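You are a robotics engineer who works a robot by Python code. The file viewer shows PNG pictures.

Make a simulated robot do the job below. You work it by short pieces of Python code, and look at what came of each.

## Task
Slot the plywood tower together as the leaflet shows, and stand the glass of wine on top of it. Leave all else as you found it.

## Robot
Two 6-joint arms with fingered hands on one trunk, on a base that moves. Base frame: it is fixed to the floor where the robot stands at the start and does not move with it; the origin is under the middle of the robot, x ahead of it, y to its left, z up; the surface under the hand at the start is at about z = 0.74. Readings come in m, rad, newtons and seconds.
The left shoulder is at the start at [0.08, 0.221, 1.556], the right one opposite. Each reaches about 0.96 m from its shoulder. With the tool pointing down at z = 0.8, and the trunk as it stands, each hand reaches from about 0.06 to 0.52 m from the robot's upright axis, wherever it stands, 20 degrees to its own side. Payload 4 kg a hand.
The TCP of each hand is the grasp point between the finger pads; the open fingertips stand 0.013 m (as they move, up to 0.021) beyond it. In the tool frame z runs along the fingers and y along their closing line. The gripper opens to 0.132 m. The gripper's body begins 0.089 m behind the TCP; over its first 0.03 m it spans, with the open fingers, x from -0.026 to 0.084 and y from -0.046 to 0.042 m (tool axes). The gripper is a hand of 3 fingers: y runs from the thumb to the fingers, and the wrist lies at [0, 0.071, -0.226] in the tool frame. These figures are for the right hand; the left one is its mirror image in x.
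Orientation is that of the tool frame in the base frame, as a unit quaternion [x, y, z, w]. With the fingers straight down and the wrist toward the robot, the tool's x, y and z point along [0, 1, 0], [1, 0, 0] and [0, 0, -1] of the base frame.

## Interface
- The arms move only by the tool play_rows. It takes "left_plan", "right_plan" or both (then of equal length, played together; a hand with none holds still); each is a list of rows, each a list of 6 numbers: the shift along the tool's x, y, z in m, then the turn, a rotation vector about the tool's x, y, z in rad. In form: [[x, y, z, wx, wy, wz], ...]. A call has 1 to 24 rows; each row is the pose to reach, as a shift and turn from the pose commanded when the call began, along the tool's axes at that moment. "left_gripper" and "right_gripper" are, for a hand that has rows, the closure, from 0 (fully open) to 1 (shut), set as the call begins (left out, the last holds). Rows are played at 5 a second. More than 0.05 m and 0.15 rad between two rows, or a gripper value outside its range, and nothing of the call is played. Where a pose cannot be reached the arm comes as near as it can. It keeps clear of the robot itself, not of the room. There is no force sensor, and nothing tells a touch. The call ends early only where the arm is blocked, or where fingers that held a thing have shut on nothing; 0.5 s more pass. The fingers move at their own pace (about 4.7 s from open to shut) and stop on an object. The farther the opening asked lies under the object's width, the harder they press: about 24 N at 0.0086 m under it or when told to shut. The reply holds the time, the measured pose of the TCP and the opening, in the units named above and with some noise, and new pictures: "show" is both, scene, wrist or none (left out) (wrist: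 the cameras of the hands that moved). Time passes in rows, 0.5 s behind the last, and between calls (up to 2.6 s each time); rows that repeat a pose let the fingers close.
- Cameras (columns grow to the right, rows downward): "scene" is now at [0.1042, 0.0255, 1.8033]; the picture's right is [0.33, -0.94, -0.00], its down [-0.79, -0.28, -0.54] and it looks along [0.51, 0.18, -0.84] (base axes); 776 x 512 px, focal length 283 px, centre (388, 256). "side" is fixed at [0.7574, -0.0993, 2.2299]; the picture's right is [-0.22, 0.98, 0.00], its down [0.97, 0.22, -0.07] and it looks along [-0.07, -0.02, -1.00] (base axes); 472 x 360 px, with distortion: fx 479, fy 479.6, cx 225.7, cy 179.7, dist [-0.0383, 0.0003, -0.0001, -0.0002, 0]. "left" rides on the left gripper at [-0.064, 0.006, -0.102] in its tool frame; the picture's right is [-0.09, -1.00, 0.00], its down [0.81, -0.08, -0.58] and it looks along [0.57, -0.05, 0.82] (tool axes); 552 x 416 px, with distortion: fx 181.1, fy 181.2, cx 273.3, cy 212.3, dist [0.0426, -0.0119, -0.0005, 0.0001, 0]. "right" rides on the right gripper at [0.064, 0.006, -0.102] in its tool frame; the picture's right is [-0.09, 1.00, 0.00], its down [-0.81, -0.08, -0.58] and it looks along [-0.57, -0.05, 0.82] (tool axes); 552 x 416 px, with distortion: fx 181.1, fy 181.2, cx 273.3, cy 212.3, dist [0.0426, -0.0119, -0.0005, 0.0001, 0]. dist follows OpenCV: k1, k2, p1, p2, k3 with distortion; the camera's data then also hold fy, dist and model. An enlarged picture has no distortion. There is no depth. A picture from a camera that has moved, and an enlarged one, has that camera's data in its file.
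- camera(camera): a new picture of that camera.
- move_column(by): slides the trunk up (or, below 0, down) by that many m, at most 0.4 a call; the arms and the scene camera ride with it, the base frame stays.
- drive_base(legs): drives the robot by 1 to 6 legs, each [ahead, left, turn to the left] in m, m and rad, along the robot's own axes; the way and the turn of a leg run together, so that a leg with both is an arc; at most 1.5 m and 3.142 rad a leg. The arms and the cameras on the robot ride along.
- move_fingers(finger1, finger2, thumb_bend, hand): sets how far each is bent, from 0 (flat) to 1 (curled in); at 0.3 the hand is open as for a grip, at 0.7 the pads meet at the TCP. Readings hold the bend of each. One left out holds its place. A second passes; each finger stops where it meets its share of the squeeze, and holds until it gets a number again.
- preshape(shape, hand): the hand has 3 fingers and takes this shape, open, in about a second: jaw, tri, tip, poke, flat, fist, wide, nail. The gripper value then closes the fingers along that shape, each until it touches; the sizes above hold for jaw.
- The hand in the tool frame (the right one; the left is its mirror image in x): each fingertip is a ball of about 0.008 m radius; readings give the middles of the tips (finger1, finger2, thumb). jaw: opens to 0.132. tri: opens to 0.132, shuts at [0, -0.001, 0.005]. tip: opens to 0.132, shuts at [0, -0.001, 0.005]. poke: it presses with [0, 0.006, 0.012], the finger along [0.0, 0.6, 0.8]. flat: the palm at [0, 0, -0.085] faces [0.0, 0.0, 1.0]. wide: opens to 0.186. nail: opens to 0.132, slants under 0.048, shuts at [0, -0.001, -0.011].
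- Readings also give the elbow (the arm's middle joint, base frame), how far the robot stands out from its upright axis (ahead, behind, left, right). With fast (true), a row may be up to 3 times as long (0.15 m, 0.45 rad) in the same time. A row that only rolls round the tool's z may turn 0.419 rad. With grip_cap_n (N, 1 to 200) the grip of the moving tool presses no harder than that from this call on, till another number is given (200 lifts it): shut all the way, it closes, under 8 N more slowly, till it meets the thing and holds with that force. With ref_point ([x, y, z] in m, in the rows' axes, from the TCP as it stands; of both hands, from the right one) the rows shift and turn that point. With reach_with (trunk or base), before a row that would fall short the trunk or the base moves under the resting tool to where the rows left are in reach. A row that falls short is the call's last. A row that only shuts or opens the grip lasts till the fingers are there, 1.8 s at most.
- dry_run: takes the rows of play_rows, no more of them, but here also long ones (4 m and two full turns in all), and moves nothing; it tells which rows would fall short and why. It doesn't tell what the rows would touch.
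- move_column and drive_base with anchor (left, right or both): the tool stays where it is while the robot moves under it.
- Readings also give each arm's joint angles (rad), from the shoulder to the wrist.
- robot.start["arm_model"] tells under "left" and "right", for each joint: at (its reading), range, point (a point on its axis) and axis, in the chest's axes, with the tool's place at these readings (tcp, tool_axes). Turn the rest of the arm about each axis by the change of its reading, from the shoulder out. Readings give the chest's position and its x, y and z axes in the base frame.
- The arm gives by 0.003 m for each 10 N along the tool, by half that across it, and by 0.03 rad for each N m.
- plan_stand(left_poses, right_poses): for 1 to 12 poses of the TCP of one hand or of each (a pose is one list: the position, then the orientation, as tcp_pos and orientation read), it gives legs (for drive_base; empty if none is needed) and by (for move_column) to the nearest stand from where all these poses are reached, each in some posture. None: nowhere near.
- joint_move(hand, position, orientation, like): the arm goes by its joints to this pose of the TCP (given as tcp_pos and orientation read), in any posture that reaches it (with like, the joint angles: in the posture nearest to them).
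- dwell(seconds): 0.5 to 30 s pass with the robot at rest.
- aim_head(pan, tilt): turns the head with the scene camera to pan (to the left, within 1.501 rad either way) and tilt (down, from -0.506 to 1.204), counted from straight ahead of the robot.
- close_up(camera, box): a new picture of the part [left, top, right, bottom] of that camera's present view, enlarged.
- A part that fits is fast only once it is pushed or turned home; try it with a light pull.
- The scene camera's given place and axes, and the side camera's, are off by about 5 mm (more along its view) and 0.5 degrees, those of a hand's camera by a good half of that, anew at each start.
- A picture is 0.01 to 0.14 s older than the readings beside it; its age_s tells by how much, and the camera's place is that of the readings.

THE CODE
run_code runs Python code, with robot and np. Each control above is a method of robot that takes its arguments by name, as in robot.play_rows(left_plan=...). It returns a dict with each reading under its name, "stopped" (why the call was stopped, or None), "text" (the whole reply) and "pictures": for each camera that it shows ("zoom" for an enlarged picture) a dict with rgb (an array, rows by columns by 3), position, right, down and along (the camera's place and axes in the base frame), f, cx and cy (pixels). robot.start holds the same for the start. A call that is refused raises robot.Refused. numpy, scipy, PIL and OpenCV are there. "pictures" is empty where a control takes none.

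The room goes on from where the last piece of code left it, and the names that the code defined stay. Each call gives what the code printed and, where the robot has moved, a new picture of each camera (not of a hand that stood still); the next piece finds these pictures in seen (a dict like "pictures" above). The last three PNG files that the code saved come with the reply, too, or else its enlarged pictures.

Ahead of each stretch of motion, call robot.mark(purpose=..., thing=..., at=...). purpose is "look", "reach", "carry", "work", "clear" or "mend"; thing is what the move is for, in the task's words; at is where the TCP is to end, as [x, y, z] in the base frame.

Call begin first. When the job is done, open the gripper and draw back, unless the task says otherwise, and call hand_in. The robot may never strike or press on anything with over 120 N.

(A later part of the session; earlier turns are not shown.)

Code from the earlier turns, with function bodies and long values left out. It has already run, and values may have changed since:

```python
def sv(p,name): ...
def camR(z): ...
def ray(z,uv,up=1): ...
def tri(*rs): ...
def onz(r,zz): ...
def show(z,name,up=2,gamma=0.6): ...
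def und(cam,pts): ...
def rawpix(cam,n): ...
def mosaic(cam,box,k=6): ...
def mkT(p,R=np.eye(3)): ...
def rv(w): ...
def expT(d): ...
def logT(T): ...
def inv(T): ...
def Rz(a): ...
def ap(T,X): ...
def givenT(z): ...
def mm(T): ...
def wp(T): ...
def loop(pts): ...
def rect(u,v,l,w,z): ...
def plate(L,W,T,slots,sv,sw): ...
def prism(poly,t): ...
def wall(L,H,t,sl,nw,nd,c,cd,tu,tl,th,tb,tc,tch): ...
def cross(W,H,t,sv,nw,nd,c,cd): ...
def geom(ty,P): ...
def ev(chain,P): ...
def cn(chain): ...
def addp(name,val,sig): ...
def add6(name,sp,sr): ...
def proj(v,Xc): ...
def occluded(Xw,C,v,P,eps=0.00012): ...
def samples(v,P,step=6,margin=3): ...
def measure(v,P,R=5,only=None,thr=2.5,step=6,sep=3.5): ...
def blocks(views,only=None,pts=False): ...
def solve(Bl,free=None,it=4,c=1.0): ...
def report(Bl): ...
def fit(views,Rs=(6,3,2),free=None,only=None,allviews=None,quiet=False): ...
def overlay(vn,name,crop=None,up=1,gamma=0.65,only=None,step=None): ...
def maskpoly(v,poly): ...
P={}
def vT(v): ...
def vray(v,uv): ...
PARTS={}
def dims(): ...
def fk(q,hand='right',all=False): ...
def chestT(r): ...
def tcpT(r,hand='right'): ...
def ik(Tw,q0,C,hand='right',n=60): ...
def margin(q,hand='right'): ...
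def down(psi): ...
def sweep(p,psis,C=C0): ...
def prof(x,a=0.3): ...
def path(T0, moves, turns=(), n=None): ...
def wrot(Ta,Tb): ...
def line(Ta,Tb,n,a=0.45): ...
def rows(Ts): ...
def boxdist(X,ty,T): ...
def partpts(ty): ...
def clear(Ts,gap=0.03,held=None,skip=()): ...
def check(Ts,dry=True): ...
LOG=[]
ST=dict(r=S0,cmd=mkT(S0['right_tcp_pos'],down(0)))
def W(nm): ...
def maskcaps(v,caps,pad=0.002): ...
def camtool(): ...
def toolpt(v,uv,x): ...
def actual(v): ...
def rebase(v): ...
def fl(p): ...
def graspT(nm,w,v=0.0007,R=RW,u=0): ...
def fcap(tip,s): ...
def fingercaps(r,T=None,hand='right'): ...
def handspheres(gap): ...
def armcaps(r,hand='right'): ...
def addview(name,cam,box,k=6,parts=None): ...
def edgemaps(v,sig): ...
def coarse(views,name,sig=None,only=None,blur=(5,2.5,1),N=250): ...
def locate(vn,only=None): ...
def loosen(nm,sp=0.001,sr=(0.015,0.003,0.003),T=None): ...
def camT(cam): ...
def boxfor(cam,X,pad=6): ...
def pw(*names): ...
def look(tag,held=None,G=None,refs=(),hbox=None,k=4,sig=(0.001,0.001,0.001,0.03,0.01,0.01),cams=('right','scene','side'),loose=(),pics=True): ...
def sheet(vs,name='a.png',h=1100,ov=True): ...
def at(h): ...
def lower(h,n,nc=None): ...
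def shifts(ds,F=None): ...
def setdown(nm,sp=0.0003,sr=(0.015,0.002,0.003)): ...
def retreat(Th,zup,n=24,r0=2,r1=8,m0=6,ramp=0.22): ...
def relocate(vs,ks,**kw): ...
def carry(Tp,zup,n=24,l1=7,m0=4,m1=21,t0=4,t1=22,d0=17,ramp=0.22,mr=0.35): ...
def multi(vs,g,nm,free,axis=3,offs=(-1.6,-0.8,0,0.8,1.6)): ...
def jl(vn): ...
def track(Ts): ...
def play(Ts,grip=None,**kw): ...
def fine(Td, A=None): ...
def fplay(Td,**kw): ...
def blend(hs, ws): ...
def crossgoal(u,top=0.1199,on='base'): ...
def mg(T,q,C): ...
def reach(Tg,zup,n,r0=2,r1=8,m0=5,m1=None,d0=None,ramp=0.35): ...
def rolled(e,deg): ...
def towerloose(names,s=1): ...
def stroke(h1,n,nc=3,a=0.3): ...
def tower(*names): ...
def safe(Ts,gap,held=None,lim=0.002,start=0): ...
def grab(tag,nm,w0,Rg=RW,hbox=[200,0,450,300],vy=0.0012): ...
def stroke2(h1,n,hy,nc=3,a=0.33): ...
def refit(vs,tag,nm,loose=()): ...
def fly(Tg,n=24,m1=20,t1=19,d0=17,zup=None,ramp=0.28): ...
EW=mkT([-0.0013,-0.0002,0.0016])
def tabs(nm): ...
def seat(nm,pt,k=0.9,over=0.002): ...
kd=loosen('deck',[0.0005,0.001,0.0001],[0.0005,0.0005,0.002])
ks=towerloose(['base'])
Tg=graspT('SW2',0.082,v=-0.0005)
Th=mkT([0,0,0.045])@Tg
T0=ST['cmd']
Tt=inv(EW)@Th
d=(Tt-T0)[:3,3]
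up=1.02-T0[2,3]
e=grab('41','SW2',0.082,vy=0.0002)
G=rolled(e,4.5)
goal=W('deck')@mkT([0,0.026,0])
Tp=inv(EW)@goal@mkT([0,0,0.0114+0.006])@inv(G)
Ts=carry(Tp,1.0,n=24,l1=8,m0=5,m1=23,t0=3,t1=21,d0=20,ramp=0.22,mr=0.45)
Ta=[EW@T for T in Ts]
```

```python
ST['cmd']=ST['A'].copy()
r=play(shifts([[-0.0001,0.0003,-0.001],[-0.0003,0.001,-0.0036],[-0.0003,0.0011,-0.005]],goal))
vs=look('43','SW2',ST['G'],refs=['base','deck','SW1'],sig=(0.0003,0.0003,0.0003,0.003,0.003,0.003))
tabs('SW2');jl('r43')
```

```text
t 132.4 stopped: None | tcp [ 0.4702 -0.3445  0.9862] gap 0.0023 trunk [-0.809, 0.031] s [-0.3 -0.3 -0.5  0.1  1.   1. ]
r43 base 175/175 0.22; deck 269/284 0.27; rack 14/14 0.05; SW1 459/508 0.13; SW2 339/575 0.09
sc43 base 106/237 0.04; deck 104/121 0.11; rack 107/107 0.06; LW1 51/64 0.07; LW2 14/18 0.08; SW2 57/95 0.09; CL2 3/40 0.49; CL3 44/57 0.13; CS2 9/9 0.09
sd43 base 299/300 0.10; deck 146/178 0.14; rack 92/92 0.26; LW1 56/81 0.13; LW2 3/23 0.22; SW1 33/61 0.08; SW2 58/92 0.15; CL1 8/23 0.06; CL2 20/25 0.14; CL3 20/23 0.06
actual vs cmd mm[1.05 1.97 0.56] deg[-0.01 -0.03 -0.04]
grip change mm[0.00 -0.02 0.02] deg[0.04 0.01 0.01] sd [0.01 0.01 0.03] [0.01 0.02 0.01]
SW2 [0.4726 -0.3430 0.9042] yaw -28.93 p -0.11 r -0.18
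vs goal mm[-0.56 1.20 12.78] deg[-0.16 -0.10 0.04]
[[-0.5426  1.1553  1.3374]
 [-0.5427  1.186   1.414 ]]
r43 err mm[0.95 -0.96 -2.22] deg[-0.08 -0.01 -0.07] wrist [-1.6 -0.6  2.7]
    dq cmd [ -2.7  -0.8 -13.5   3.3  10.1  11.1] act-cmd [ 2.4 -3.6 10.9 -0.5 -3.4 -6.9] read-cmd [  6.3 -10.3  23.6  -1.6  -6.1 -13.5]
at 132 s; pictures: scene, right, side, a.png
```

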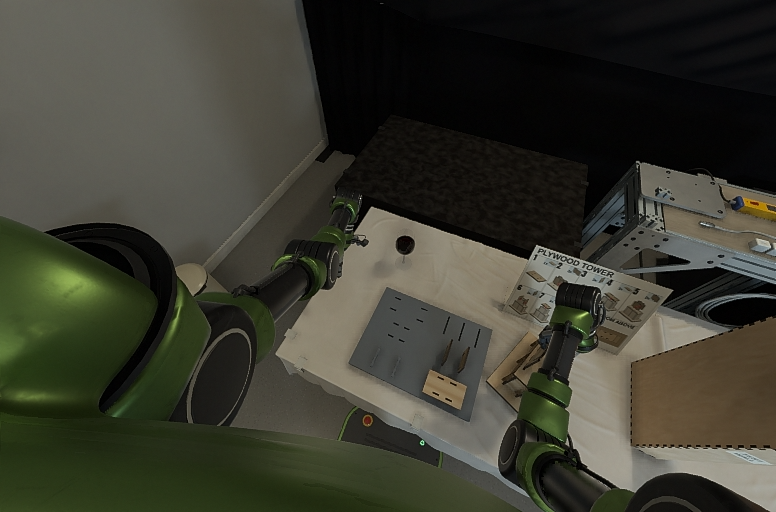

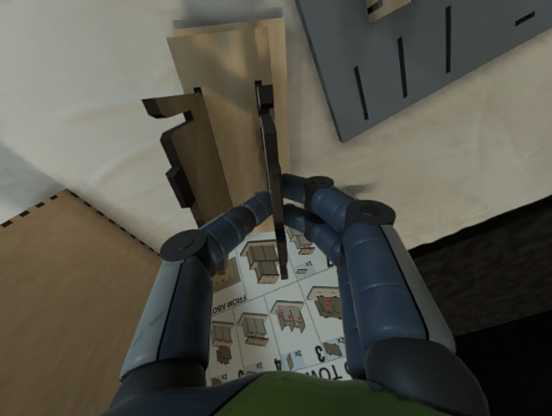

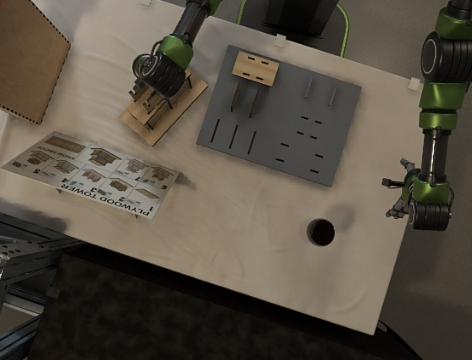

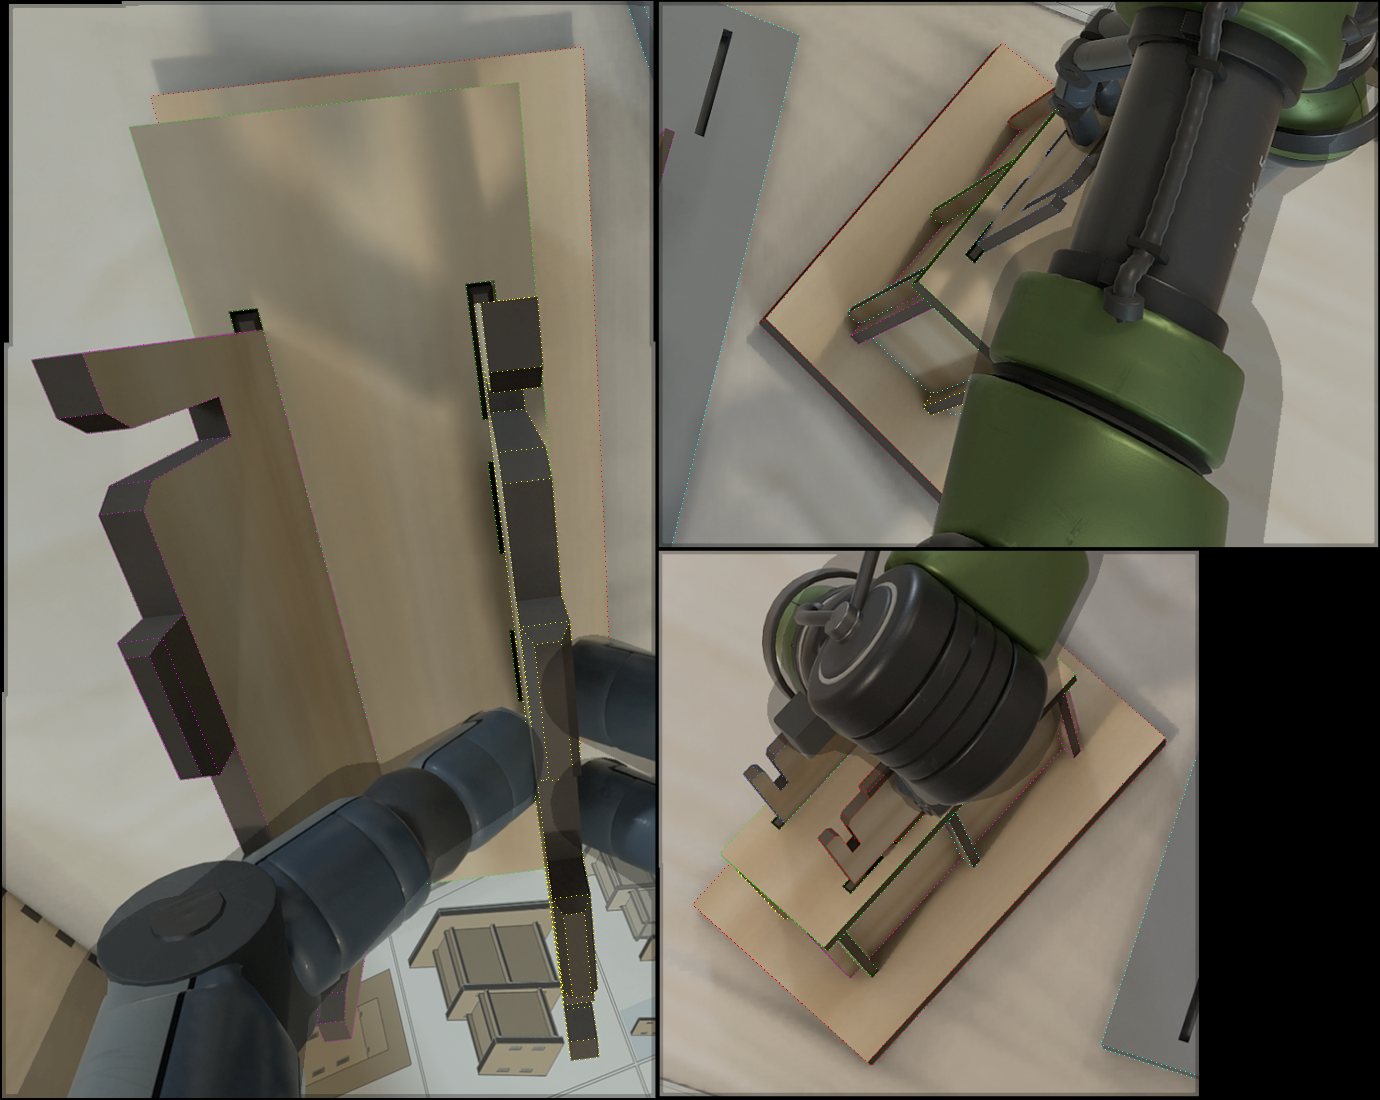

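```python
Ts=seat('SW2',[0,0,-0.0114],k=0.95)
robot.mark(purpose='work',thing='second short wall, pressed into the deck',at=fl(Ts[-1][:3,3]))
r=play(Ts)
kd=loosen('deck',[0.0005,0.001,0.0001],[0.0005,0.0005,0.002]);ks=towerloose(['base'])+towerloose(['SW1'],3)
vs=look('44','SW2',ST['G'],refs=['base','deck','SW1'],sig=(0.0005,0.0005,0.001,0.01,0.01,0.005),loose=[kd]+ks)
goal=W('deck')@mkT([0,0.026,0]);tabs('SW2');tower('deck','SW1','SW2')
```

```text
t 134.1 stopped: None | tcp [ 0.4709 -0.346   0.9712] gap 0.002 trunk [-0.809, 0.031] s [ 0.3 -0.3 -0.5  0.1  1.   1. ]
r44 base 185/185 0.07; deck 288/356 0.15; rack 7/7 0.05; SW1 466/580 0.10; SW2 234/539 0.09
sc44 base 102/234 0.05; deck 104/118 0.13; rack 103/103 0.06; LW1 53/64 0.07; LW2 12/16 0.06; SW2 71/78 0.09; CL1 2/20 0.55; CL2 3/40 0.83; CL3 43/55 0.12; CS2 11/11 0.09
sd44 base 296/297 0.10; deck 137/166 0.17; rack 92/92 0.28; LW1 55/79 0.13; LW2 3/23 0.18; SW1 30/58 0.07; SW2 51/85 0.09; CL1 8/23 0.06; CL2 21/24 0.15; CL3 19/21 0.05
actual vs cmd mm[0.14 0.11 -1.89] deg[0.00 -0.05 0.00]
grip change mm[-0.00 -0.29 -0.22] deg[-0.36 0.17 0.06] sd [0.01 0.01 0.03] [0.03 0.03 0.01]
SW2 [0.4723 -0.3439 0.8916] yaw -28.98 p 0.02 r 0.18
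vs goal mm[-0.30 0.18 0.07] deg[0.21 0.03 -0.02]
[[ -0.305    0.2334 -11.3226]
 [ -0.305    0.2182 -11.3423]]
  deck [-0.0002 0.0004 0.1320] yaw 0.03 p 0.02 r -0.01
  SW1 [-0.0006 -0.0254 0.1321] yaw -0.01 p 0.03 r 0.06
  SW2 [-0.0005 0.0266 0.1321] yaw 0.01 p 0.04 r 0.20
at 134 s; pictures: scene, right, side, a.png
```

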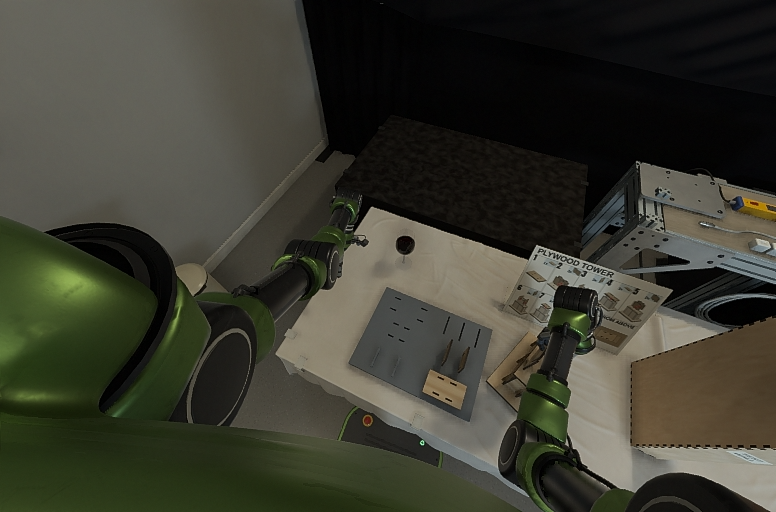

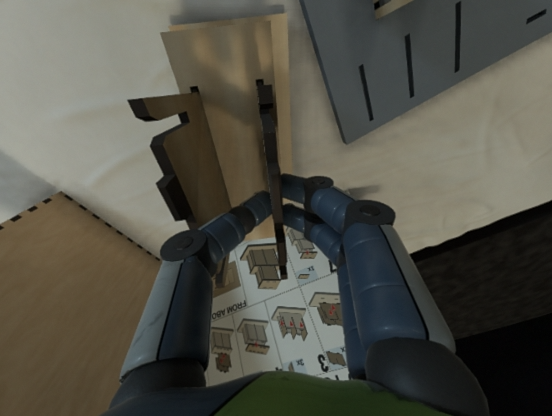

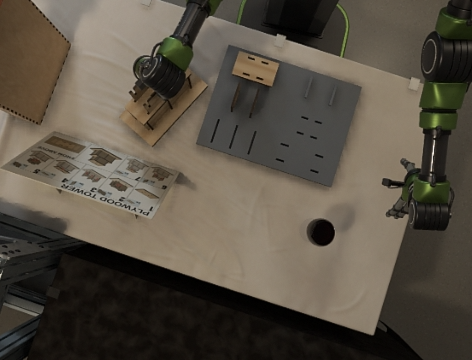

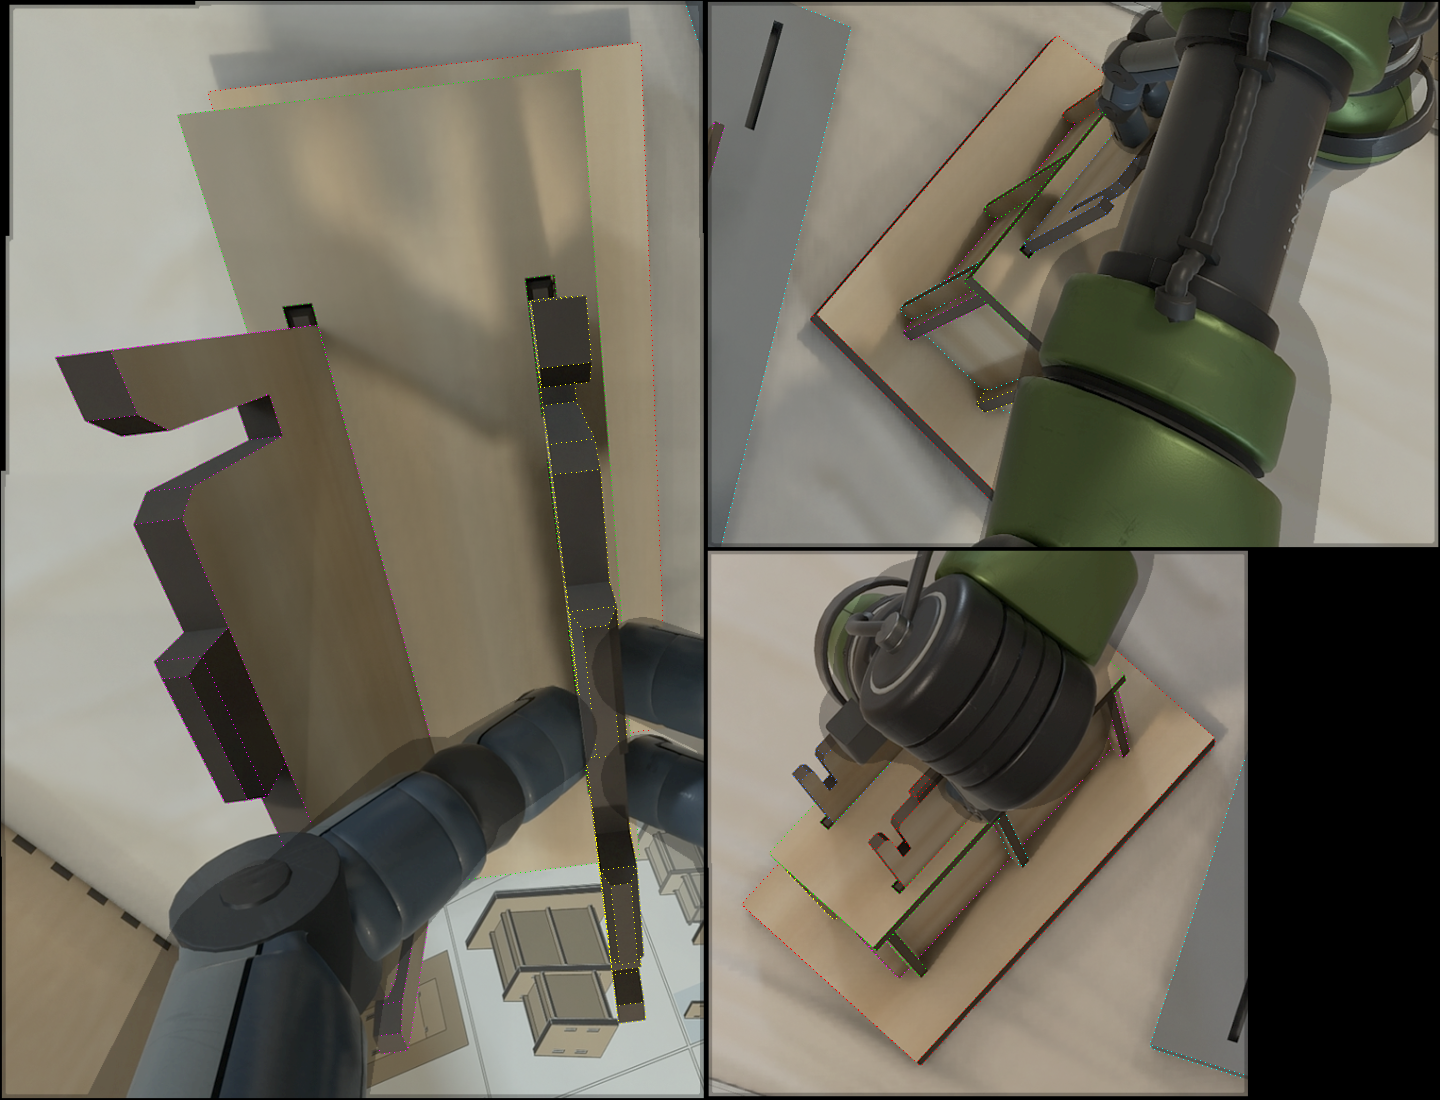

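```python
setdown('SW2')
Tg=graspT('CS2',-0.012,v=-0.0007)
ST['cmd']=ST['true'].copy();T0=ST['cmd'];Tt=inv(EW)@Tg;d=(Tt-T0)[:3,3];up=1.016-T0[2,3]
Ts=path(T0,[([0,0,0.002],0,2),([0,0,up-0.002],2,7),([d[0],d[1],0],5,17,0.45),([0,0,d[2]-up],9,22,0.5)],[(wrot(T0,Tt),5,14,0.4)])
check(Ts);Ta=[EW@T for T in Ts];clear(Ta,0.018);clear(Ta[5:],0.018)
```

```text
margins [0.13 0.13 0.13 0.1  0.06 0.03 0.03 0.04 0.05 0.05 0.04 0.04 0.04 0.06 0.1  0.16 0.23 0.28 0.33 0.35 0.36 0.36] qend [-0.4   0.03  0.    1.26 -0.61 -1.64 -1.02] max step [0.033 0.08 ]
dry: every row is in reach
right fingertips at the last pose, as now bent (base frame): [[0.398, -0.142, 0.822], [0.422, -0.144, 0.822], [0.408, -0.16, 0.823]]
clear: hand-SW1 2.6@0, hand-SW2 4.3@0, hand-CS2 4.3@21, hand-CS1 15.9@21
clear: hand-SW1 28.2@0, hand-SW2 10.9@2, hand-CS2 4.3@16, hand-CS1 15.9@16
at 134 s; pictures: scene, side
```

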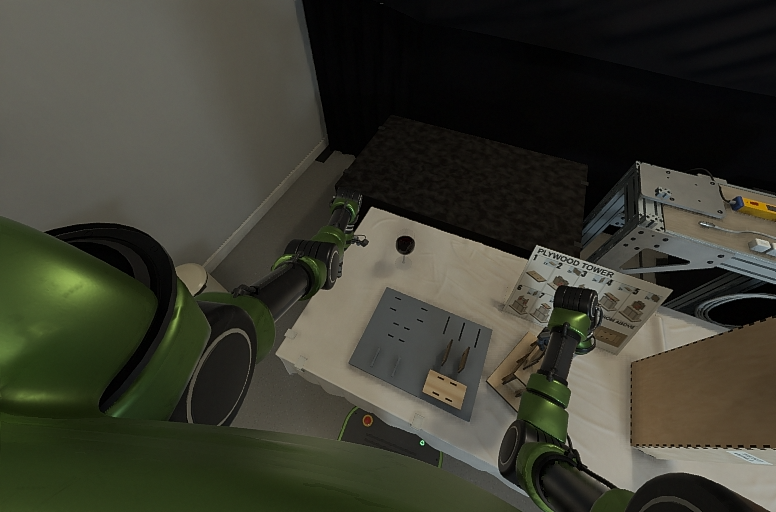

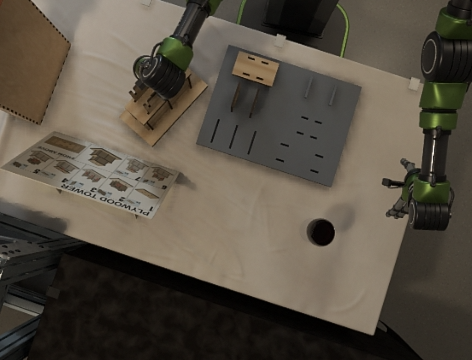

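```python
robot.mark(purpose='reach',thing='first small cross wall',at=fl(Tg[:3,3]))
r=play(Ts,0.862)
k1=loosen('CS2',0.0003,(0.005,0.002,0.002));ks=towerloose(['base','deck'])+towerloose(['SW1','SW2'],2)
vs=look('45',refs=['CS2','base','SW1','SW2'],hbox=[100,0,450,300],loose=[k1]+ks,k=3)
print('hand vs grasp',mm(inv(Tg)@ST['A']));tower('deck','SW1','SW2')
assert np.abs(logT(inv(Tg)@ST['A'])[:3]).max()<0.003
e=grab('46','CS2',-0.012,vy=0.0007)
G=rolled(e,4.3);goal=W('base')@mkT([-0.0535,0.0006,0.132+0.0894],Rz(np.pi/2))
ST['cmd']=ST['true'].copy();Tp=inv(EW)@goal@mkT([0,0,0.099])@inv(G)
def carry2(Tp,zup,n,mv,tn,lift,d0):
    T0=ST['cmd'];d=(Tp-T0)[:3,3];up=zup-T0[2,3]
    return path(T0,[([0,0,0.07],0,7,0.5),([0,0,up-0.07],*lift,0.5),([d[0],d[1],0],*mv,0.45),([0,0,d[2]-up],d0,n,0.5)],[(wrot(T0,Tp),*tn,0.35)],n)
Ts=carry2(Tp,1.088,23,(7,22),(4,20),(2,16),19);check(Ts);Ta=[EW@T for T in Ts];clear(Ta[2:],0.002,('CS2',G))
```

```text
t 138.8 stopped: None | tcp [ 0.4101 -0.1509  0.8264] gap 0.0192 trunk [-0.809, 0.031] s [-0.3  0.3 -0.5  0.1  1.   1. ]
r45 base 135/167 0.13; roof 191/362 0.26; rack 174/174 0.10; LW1 46/59 0.12; CL2 70/81 0.14; CL3 50/56 0.16; CS1 138/141 0.09; CS2 97/192 0.07
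sc45 base 102/226 0.06; deck 205/252 0.10; roof 49/49 0.11; rack 57/62 0.05; LW1 56/64 0.10; LW2 33/39 0.30; SW1 174/219 0.07; SW2 160/206 0.08; CL1 4/44 0.54; CL2 4/40 0.33; CL3 54/68 0.15; CS2 8/8 0.10
sd45 base 319/320 0.12; deck 262/297 0.13; roof 25/26 0.10; rack 151/151 0.11; LW1 57/83 0.18; LW2 3/23 0.20; SW1 161/226 0.07; SW2 159/221 0.10; CL1 9/23 0.12; CL2 20/25 0.12; CL3 22/27 0.07; CS2 18/21 0.16
actual vs cmd mm[1.12 -0.68 -1.57] deg[0.23 0.04 -0.06]
hand vs grasp mm[-0.15 -0.37 0.03] deg[0.23 0.04 -0.06]
  deck [-0.0002 0.0004 0.1320] yaw 0.03 p 0.00 r -0.23
  SW1 [-0.0005 -0.0255 0.1320] yaw 0.01 p 0.01 r 0.05
  SW2 [-0.0006 0.0265 0.1321] yaw 0.01 p 0.05 r 0.10
t 140.6 stopped: None | tcp [ 0.4103 -0.1506  0.8263] gap 0.0024 trunk [-0.809, 0.031] s [-0.3  0.3 -0.5  0.1  1.   1. ]
[[0.0118, 0.0081, 0.0051], [-0.0116, 0.008, 0.0055], [-0.0001, -0.009, 0.0028]]
r46 roof 404/465 0.23; rack 105/105 0.05; CS1 196/200 0.08; CS2 133/202 0.06
actual vs cmd mm[-0.11 0.32 0.21] deg[-0.07 -0.01 -0.02]
grip change mm[0.07 -0.66 -0.97] deg[-0.02 0.65 0.04] sd [0.09 0.02 0.14] [0.03 0.12 0.03]
CS2 [0.4089 -0.1497 0.8387] yaw -5.03 p 0.60 r 0.13
in hand mm[0.24 0.45 -1.00] deg[-0.27 0.56 0.10]
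margins [0.36 0.34 0.3  0.24 0.18 0.14 0.12 0.11 0.11 0.13 0.16 0.21 0.27 0.33 0.31 0.31 0.2  0.11 0.05 0.03 0.03 0.03 0.03] qend [ 0.32 -0.15  0.    2.18 -0.1  -1.41 -2.97] max step [0.028 0.111]
dry: every row is in reach
right fingertips at the last pose, as now bent (base frame): [[0.401, -0.345, 1.06], [0.412, -0.324, 1.06], [0.422, -0.342, 1.061]]
clear: hand-CS1 35.3@0, CS2-roof 34.1@0, CS2-rack 15.5@0, CS2-SW2 10.5@20, CS2-SW1 10.5@20
at 141 s; pictures: scene, right, side, a.png
```

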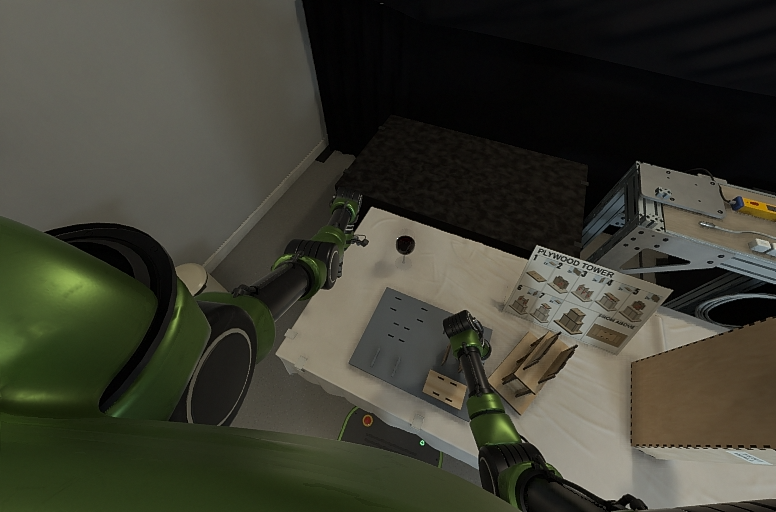

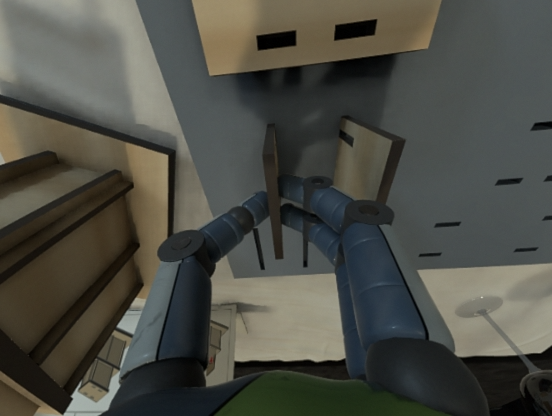

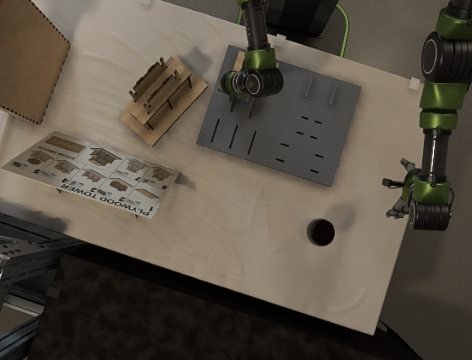

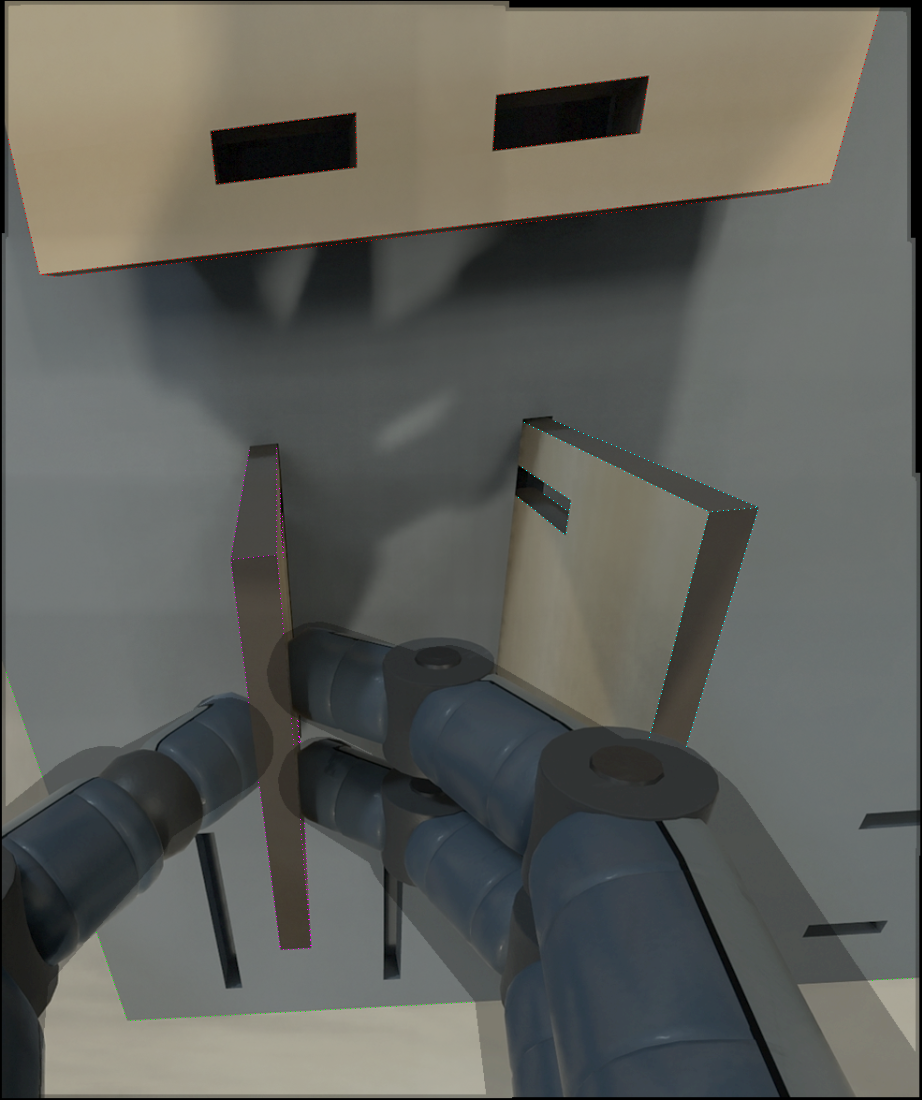

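```python
robot.mark(purpose='carry',thing='first small cross wall, to the near notches',at=fl((goal@inv(G))[:3,3]))
r=play(Ts)
kd=loosen('deck',[0.0003,0.0003,0.0001],[0.002,0.001,0.002])
vs=look('47','CS2',G,refs=['base','SW1','SW2'],sig=(0.001,0.001,0.001,0.03,0.015,0.015),loose=[kd])
print('vs goal',mm(inv(goal)@W('CS2')));print(ap(inv(goal)@W('CS2'),np.array([[-0.026,0,-0.09],[0.026,0,-0.09]]))*1e3)
print('dp',(ST['A']-ST['true'])[:3,3]*1e3)
```

```text
t 145.7 stopped: None | tcp [ 0.4135 -0.3371  1.0648] gap 0.0024 trunk [-0.809, 0.031] s [ 0.3 -0.3 -0.5 -0.   1.   1. ]
r47 base 163/180 0.12; deck 217/365 0.21; rack 89/98 0.05; SW1 299/417 0.09; SW2 263/343 0.13; CL1 4/41 0.52; CL2 13/17 0.15; CL3 11/13 0.26; CS2 236/245 0.18
sc47 base 155/288 0.05; deck 182/237 0.11; rack 102/102 0.07; LW1 52/64 0.07; LW2 32/39 0.25; SW1 62/72 0.09; SW2 126/163 0.08; CL1 2/44 0.40; CL2 3/40 0.51; CL3 53/68 0.13; CS2 97/118 0.14
sd47 base 317/318 0.09; deck 250/284 0.15; rack 93/93 0.12; LW1 58/83 0.08; SW1 109/155 0.14; SW2 149/214 0.16; CL1 8/23 0.03; CL2 21/25 0.11; CL3 22/27 0.10; CS2 44/52 0.09
actual vs cmd mm[-2.98 2.93 1.33] deg[-0.17 -0.02 0.27]
grip change mm[-0.16 -0.11 0.09] deg[-0.14 0.29 0.24] sd [0.04 0.01 0.05] [0.02 0.04 0.02]
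CS2 [0.4138 -0.3364 1.0771] yaw 60.52 p 0.32 r 0.29
vs goal mm[4.08 1.86 96.22] deg[0.31 0.31 -0.49]
[[-22.3988   2.5752   6.3668]
 [ 29.5986   2.1333   6.0884]]
dp [-0.951  -2.0503  3.8496]
at 146 s; pictures: scene, right, side, a.png
```

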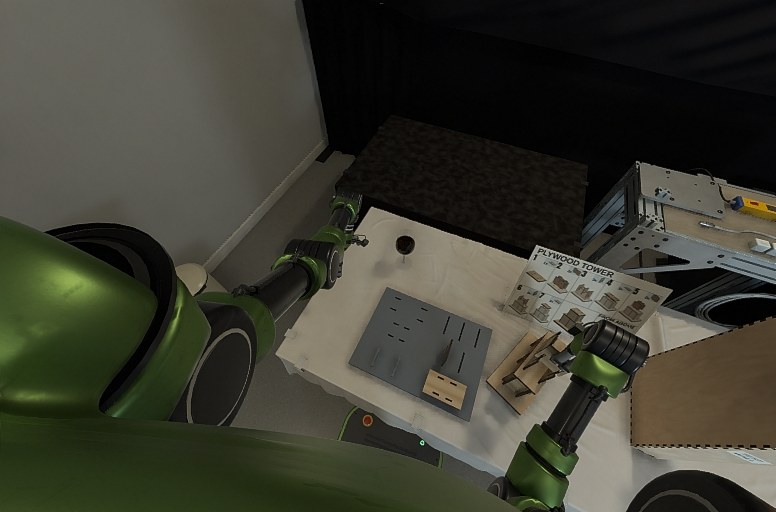

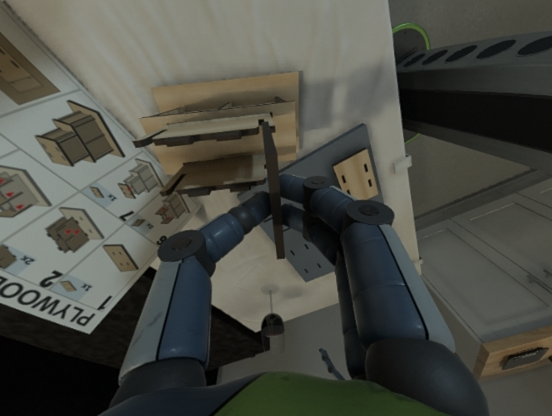

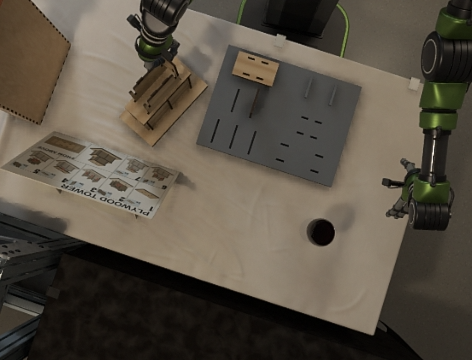

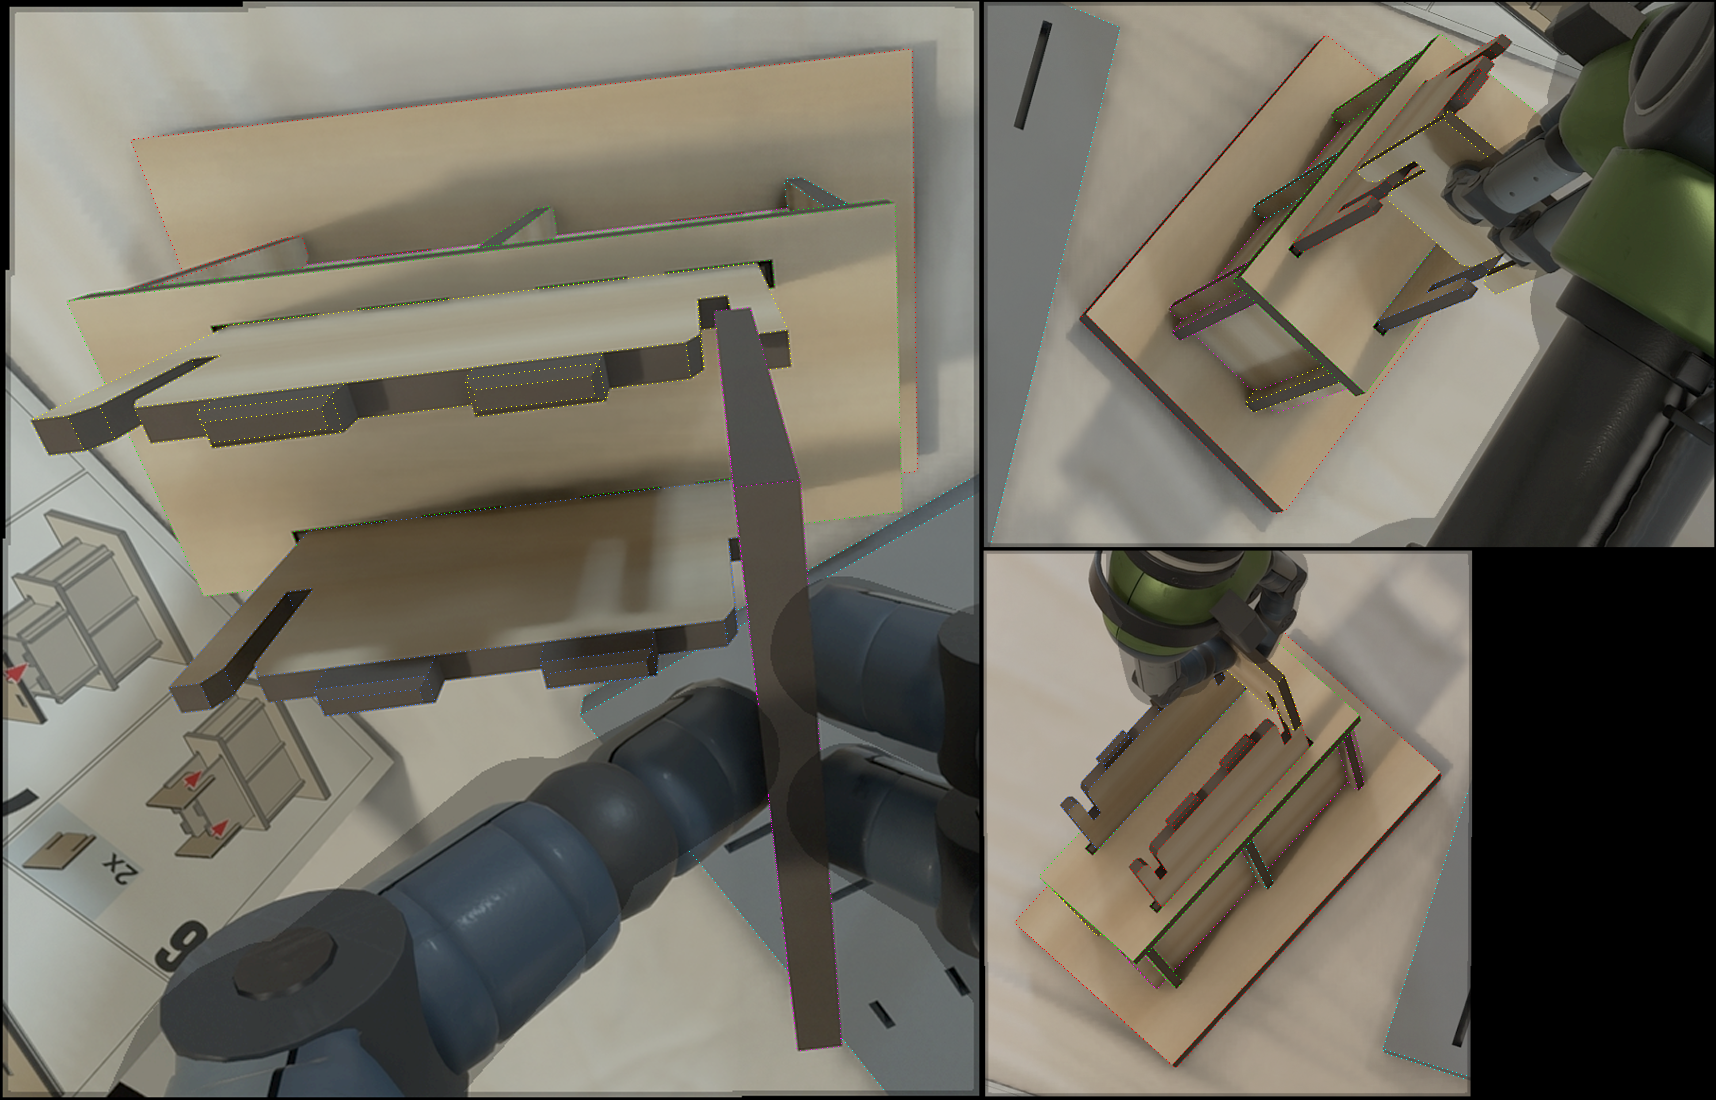

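```python
for i in range(-12,0): print(np.linalg.svd(LOG[i][0][:3,:3])[1]-1)
print('cmd',np.linalg.svd(ST['cmd'][:3,:3])[1]-1,'A',(np.linalg.svd(ST['A'][:3,:3])[1]-1)*1e6,'G',(np.linalg.svd(ST['G'][:3,:3])[1]-1)*1e6)
print({n:float('%.1e'%np.abs(np.linalg.svd(W(n)[:3,:3])[1]-1).max()) for n in PARTS})
print(robot.dry_run(right_plan=[[0]*6])['text']);print(ap(ST['A'],np.array(r['right_fingertips'])))
```

```text
[-0.0001 -0.0001 -0.0001]
[-0.0002 -0.0004 -0.0004]
[-0.0002 -0.0004 -0.0004]
[-0.0007 -0.0011 -0.0011]
[-0.0007 -0.0011 -0.0011]
[-0.0007 -0.0011 -0.0011]
[-0.0021 -0.0033 -0.0033]
[-0.0021 -0.0033 -0.0033]
[-0.0021 -0.0033 -0.0033]
[-0.0061 -0.0098 -0.0098]
[-0.0102 -0.0163 -0.0163]
[-0.0304 -0.0482 -0.0482]
cmd [-0.0102 -0.0163 -0.0163] A [ 0.  0. -0.] G [ 0. -0. -0.]
{'base': 2.2e-16, 'deck': 1.2e-15, 'roof': 2.2e-16, 'rack': 4.4e-16, 'LW1': 2.4e-15, 'LW2': 1.1e-15, 'SW1': 1.2e-15, 'SW2': 1.8e-15, 'CL1': 1.9e-15, 'CL2': 2e-15, 'CL3': 1e-15, 'CS1': 2.2e-16, 'CS2': 1.6e-15}
every row is in reach
right fingertips at the last pose, as now bent (base frame): [[0.401, -0.345, 1.06], [0.412, -0.324, 1.06], [0.422, -0.342, 1.061]]
[[ 0.4012 -0.3428  1.0596]
 [ 0.4126 -0.3224  1.0594]
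 [ 0.422  -0.3408  1.0607]]
at 146 s; pictures: scene, side
```

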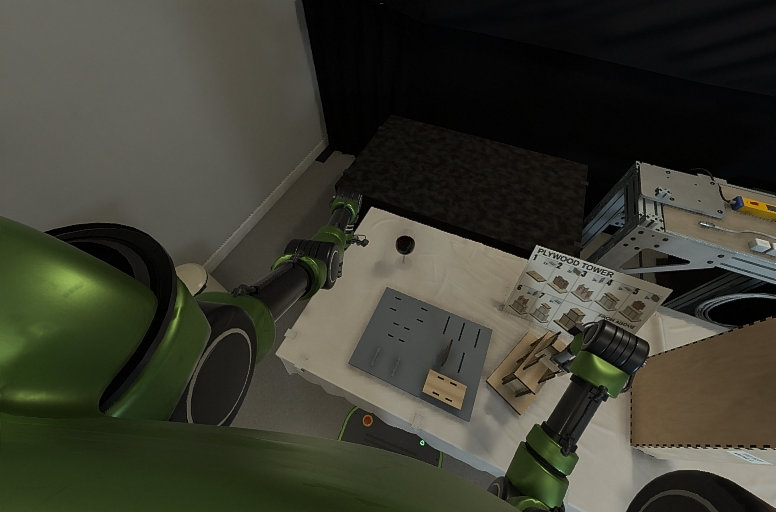

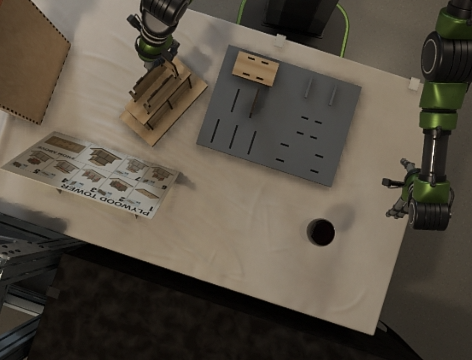

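```python
def orth(T):
    U,S,Vt=np.linalg.svd(T[:3,:3]);return mkT(T[:3,3],U@Vt)
Tt_=orth(LOG[10][0])
for i in range(11,len(LOG)): Tt_=orth(Tt_@expT(logT(np.linalg.inv(LOG[i-1][0])@LOG[i][0])))
ST['true']=Tt_;ST['cmd']=Tt_.copy();LOG[-1]=(Tt_,LOG[-1][1])
print('dp',(ST['A']-Tt_)[:3,3]*1e3,np.degrees(wrot(Tt_,ST['A'])));print(ap(EW@Tt_,np.array(r['right_fingertips'])))
def play(Ts,grip=None,**kw):
    if grip is not None: kw['right_gripper']=float(grip)
    ST['cmd']=orth(ST['cmd']);Ts=[orth(T) for T in Ts];rw=rows(Ts)
    r=robot.play_rows(right_plan=rw,**kw);ST['true']=orth(ST['true']@expT(np.array(rw[-1])));ST['r']=r;ST['cmd']=Ts[-1];LOG.append((ST['true'],r))
    print('t %.1f'%r['t'],'stopped:',r['stopped'],'| tcp',np.array(r['right_tcp_pos']),'gap',r['right_finger_gap'],'trunk',r['trunk travel left (down, up)'])
    if r['stopped']: print(r['text'])
    return r
def expect(w=0.4):
    # where the hand will be on average under the present command: between the last measure and the mean offset
    T=ST['A'].copy();T[:3,3]=w*T[:3,3]+(1-w)*(EW@ST['true'])[:3,3];return T
ST['cmd']=expect(0.5);Td=stroke2(-0.002,17,0.04);check(Td)
for T in Td[:6]: print(mm(inv(goal)@T@ST['G']))
```

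```text
dp [-0.8832  0.7063  1.6801] [ 0.0809  0.151  -0.2721]
[[ 0.4008 -0.3438  1.0595]
 [ 0.4122 -0.3234  1.0593]
 [ 0.4216 -0.3417  1.0607]]
margins [0.04 0.04 0.04 0.04 0.04 0.04 0.04 0.04 0.04 0.04 0.05 0.05 0.05 0.05 0.06 0.06 0.06] qend [ 0.33 -0.21  0.    1.93 -0.1  -1.11 -2.95] max step [0.009 0.004]
dry: every row is in reach
right fingertips at the last pose, as now bent (base frame): [[0.401, -0.349, 0.962], [0.413, -0.328, 0.962], [0.422, -0.346, 0.963]]
mm[3.01 1.37 96.00] deg[0.23 0.23 -0.49]
mm[1.07 0.49 94.53] deg[0.08 0.08 -0.47]
mm[-0.00 -0.00 90.94] deg[0.00 0.00 -0.44]
mm[-0.00 -0.00 85.02] deg[-0.00 -0.00 -0.39]
mm[0.00 -0.00 77.24] deg[0.00 -0.00 -0.32]
mm[0.00 -0.00 68.67] deg[0.00 0.00 -0.25]
at 146 s; pictures: scene, side
```

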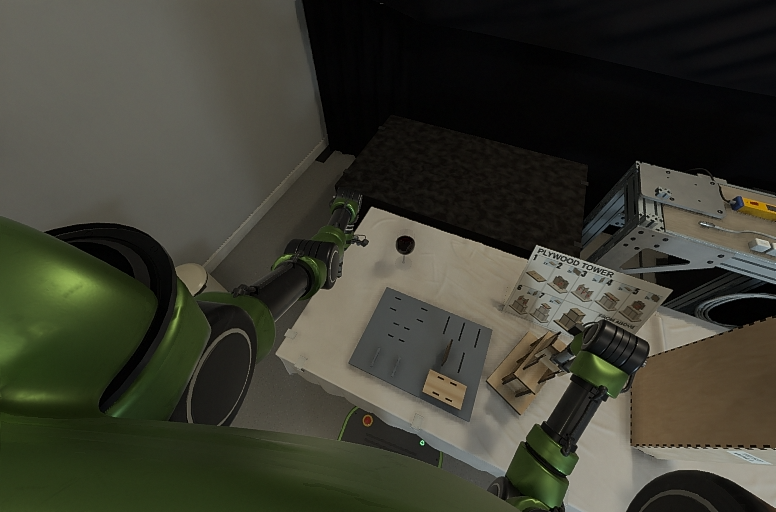

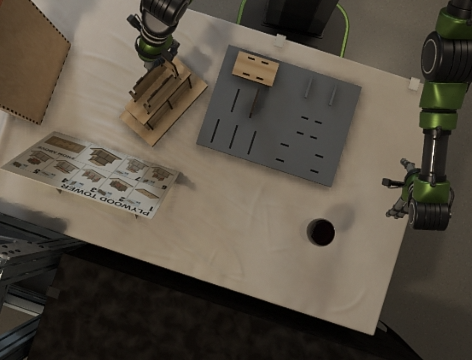

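```python
Td=stroke2(-0.002,18,0.04,nc=3,a=0.42)
robot.mark(purpose='work',thing='first small cross wall, slid down the notches',at=fl(at(0)[:3,3]))
r=play(Td)
ks=towerloose(['base','deck'])+towerloose(['SW1','SW2'],2)
vs=look('48','CS2',ST['G'],refs=['base','SW1','SW2'],loose=ks,sig=(0.0005,0.0005,0.001,0.01,0.01,0.01),k=3)
print('base moved',mm(expT(P[ks[0]])));print('vs goal',mm(inv(goal)@W('CS2')));tower('deck','SW1','SW2','CS2')
```

```text
t 149.4 stopped: None | tcp [ 0.4142 -0.3428  0.9681] gap 0.0024 trunk [-0.809, 0.031]
r48 base 133/147 0.18; deck 278/339 0.18; rack 29/32 0.16; LW2 31/51 0.12; SW1 520/618 0.12; SW2 231/298 0.11; CL1 43/66 0.41; CL2 24/29 0.26; CL3 21/24 0.16; CS2 94/117 0.16
sc48 base 153/284 0.05; deck 169/211 0.10; rack 102/102 0.04; LW1 53/64 0.11; LW2 32/39 0.11; SW1 14/18 0.07; SW2 123/159 0.10; CL1 3/44 0.71; CL2 3/39 0.66; CL3 54/68 0.15; CS2 58/74 0.10
sd48 base 311/312 0.09; deck 211/260 0.13; rack 92/92 0.14; LW1 60/83 0.16; SW1 80/124 0.09; SW2 132/205 0.06; CL1 8/23 0.04; CL2 22/25 0.10; CL3 22/27 0.05; CS2 28/36 0.09
actual vs cmd mm[0.19 -0.60 -1.76] deg[0.06 -0.01 -0.02]
grip change mm[0.04 -0.20 -0.32] deg[-0.38 0.05 -0.10] sd [0.05 0.02 0.09] [0.03 0.06 0.03]
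CS2 [0.4142 -0.3416 0.9809] yaw 61.12 p 0.05 r 0.31
base moved mm[0.01 -0.02 0.01] deg[0.00 -0.00 0.02]
vs goal mm[-0.24 -1.02 0.01] deg[0.33 0.04 0.12]
  deck [-0.0002 0.0006 0.1319] yaw 0.03 p -0.01 r -0.11
  SW1 [0.0002 -0.0255 0.1321] yaw 0.24 p 0.03 r 0.08
  SW2 [0.0002 0.0265 0.1321] yaw 0.28 p 0.03 r 0.10
  CS2 [-0.0525 0.0004 0.2214] yaw 90.11 p 0.04 r 0.33
at 149 s; pictures: scene, right, side, a.png
```

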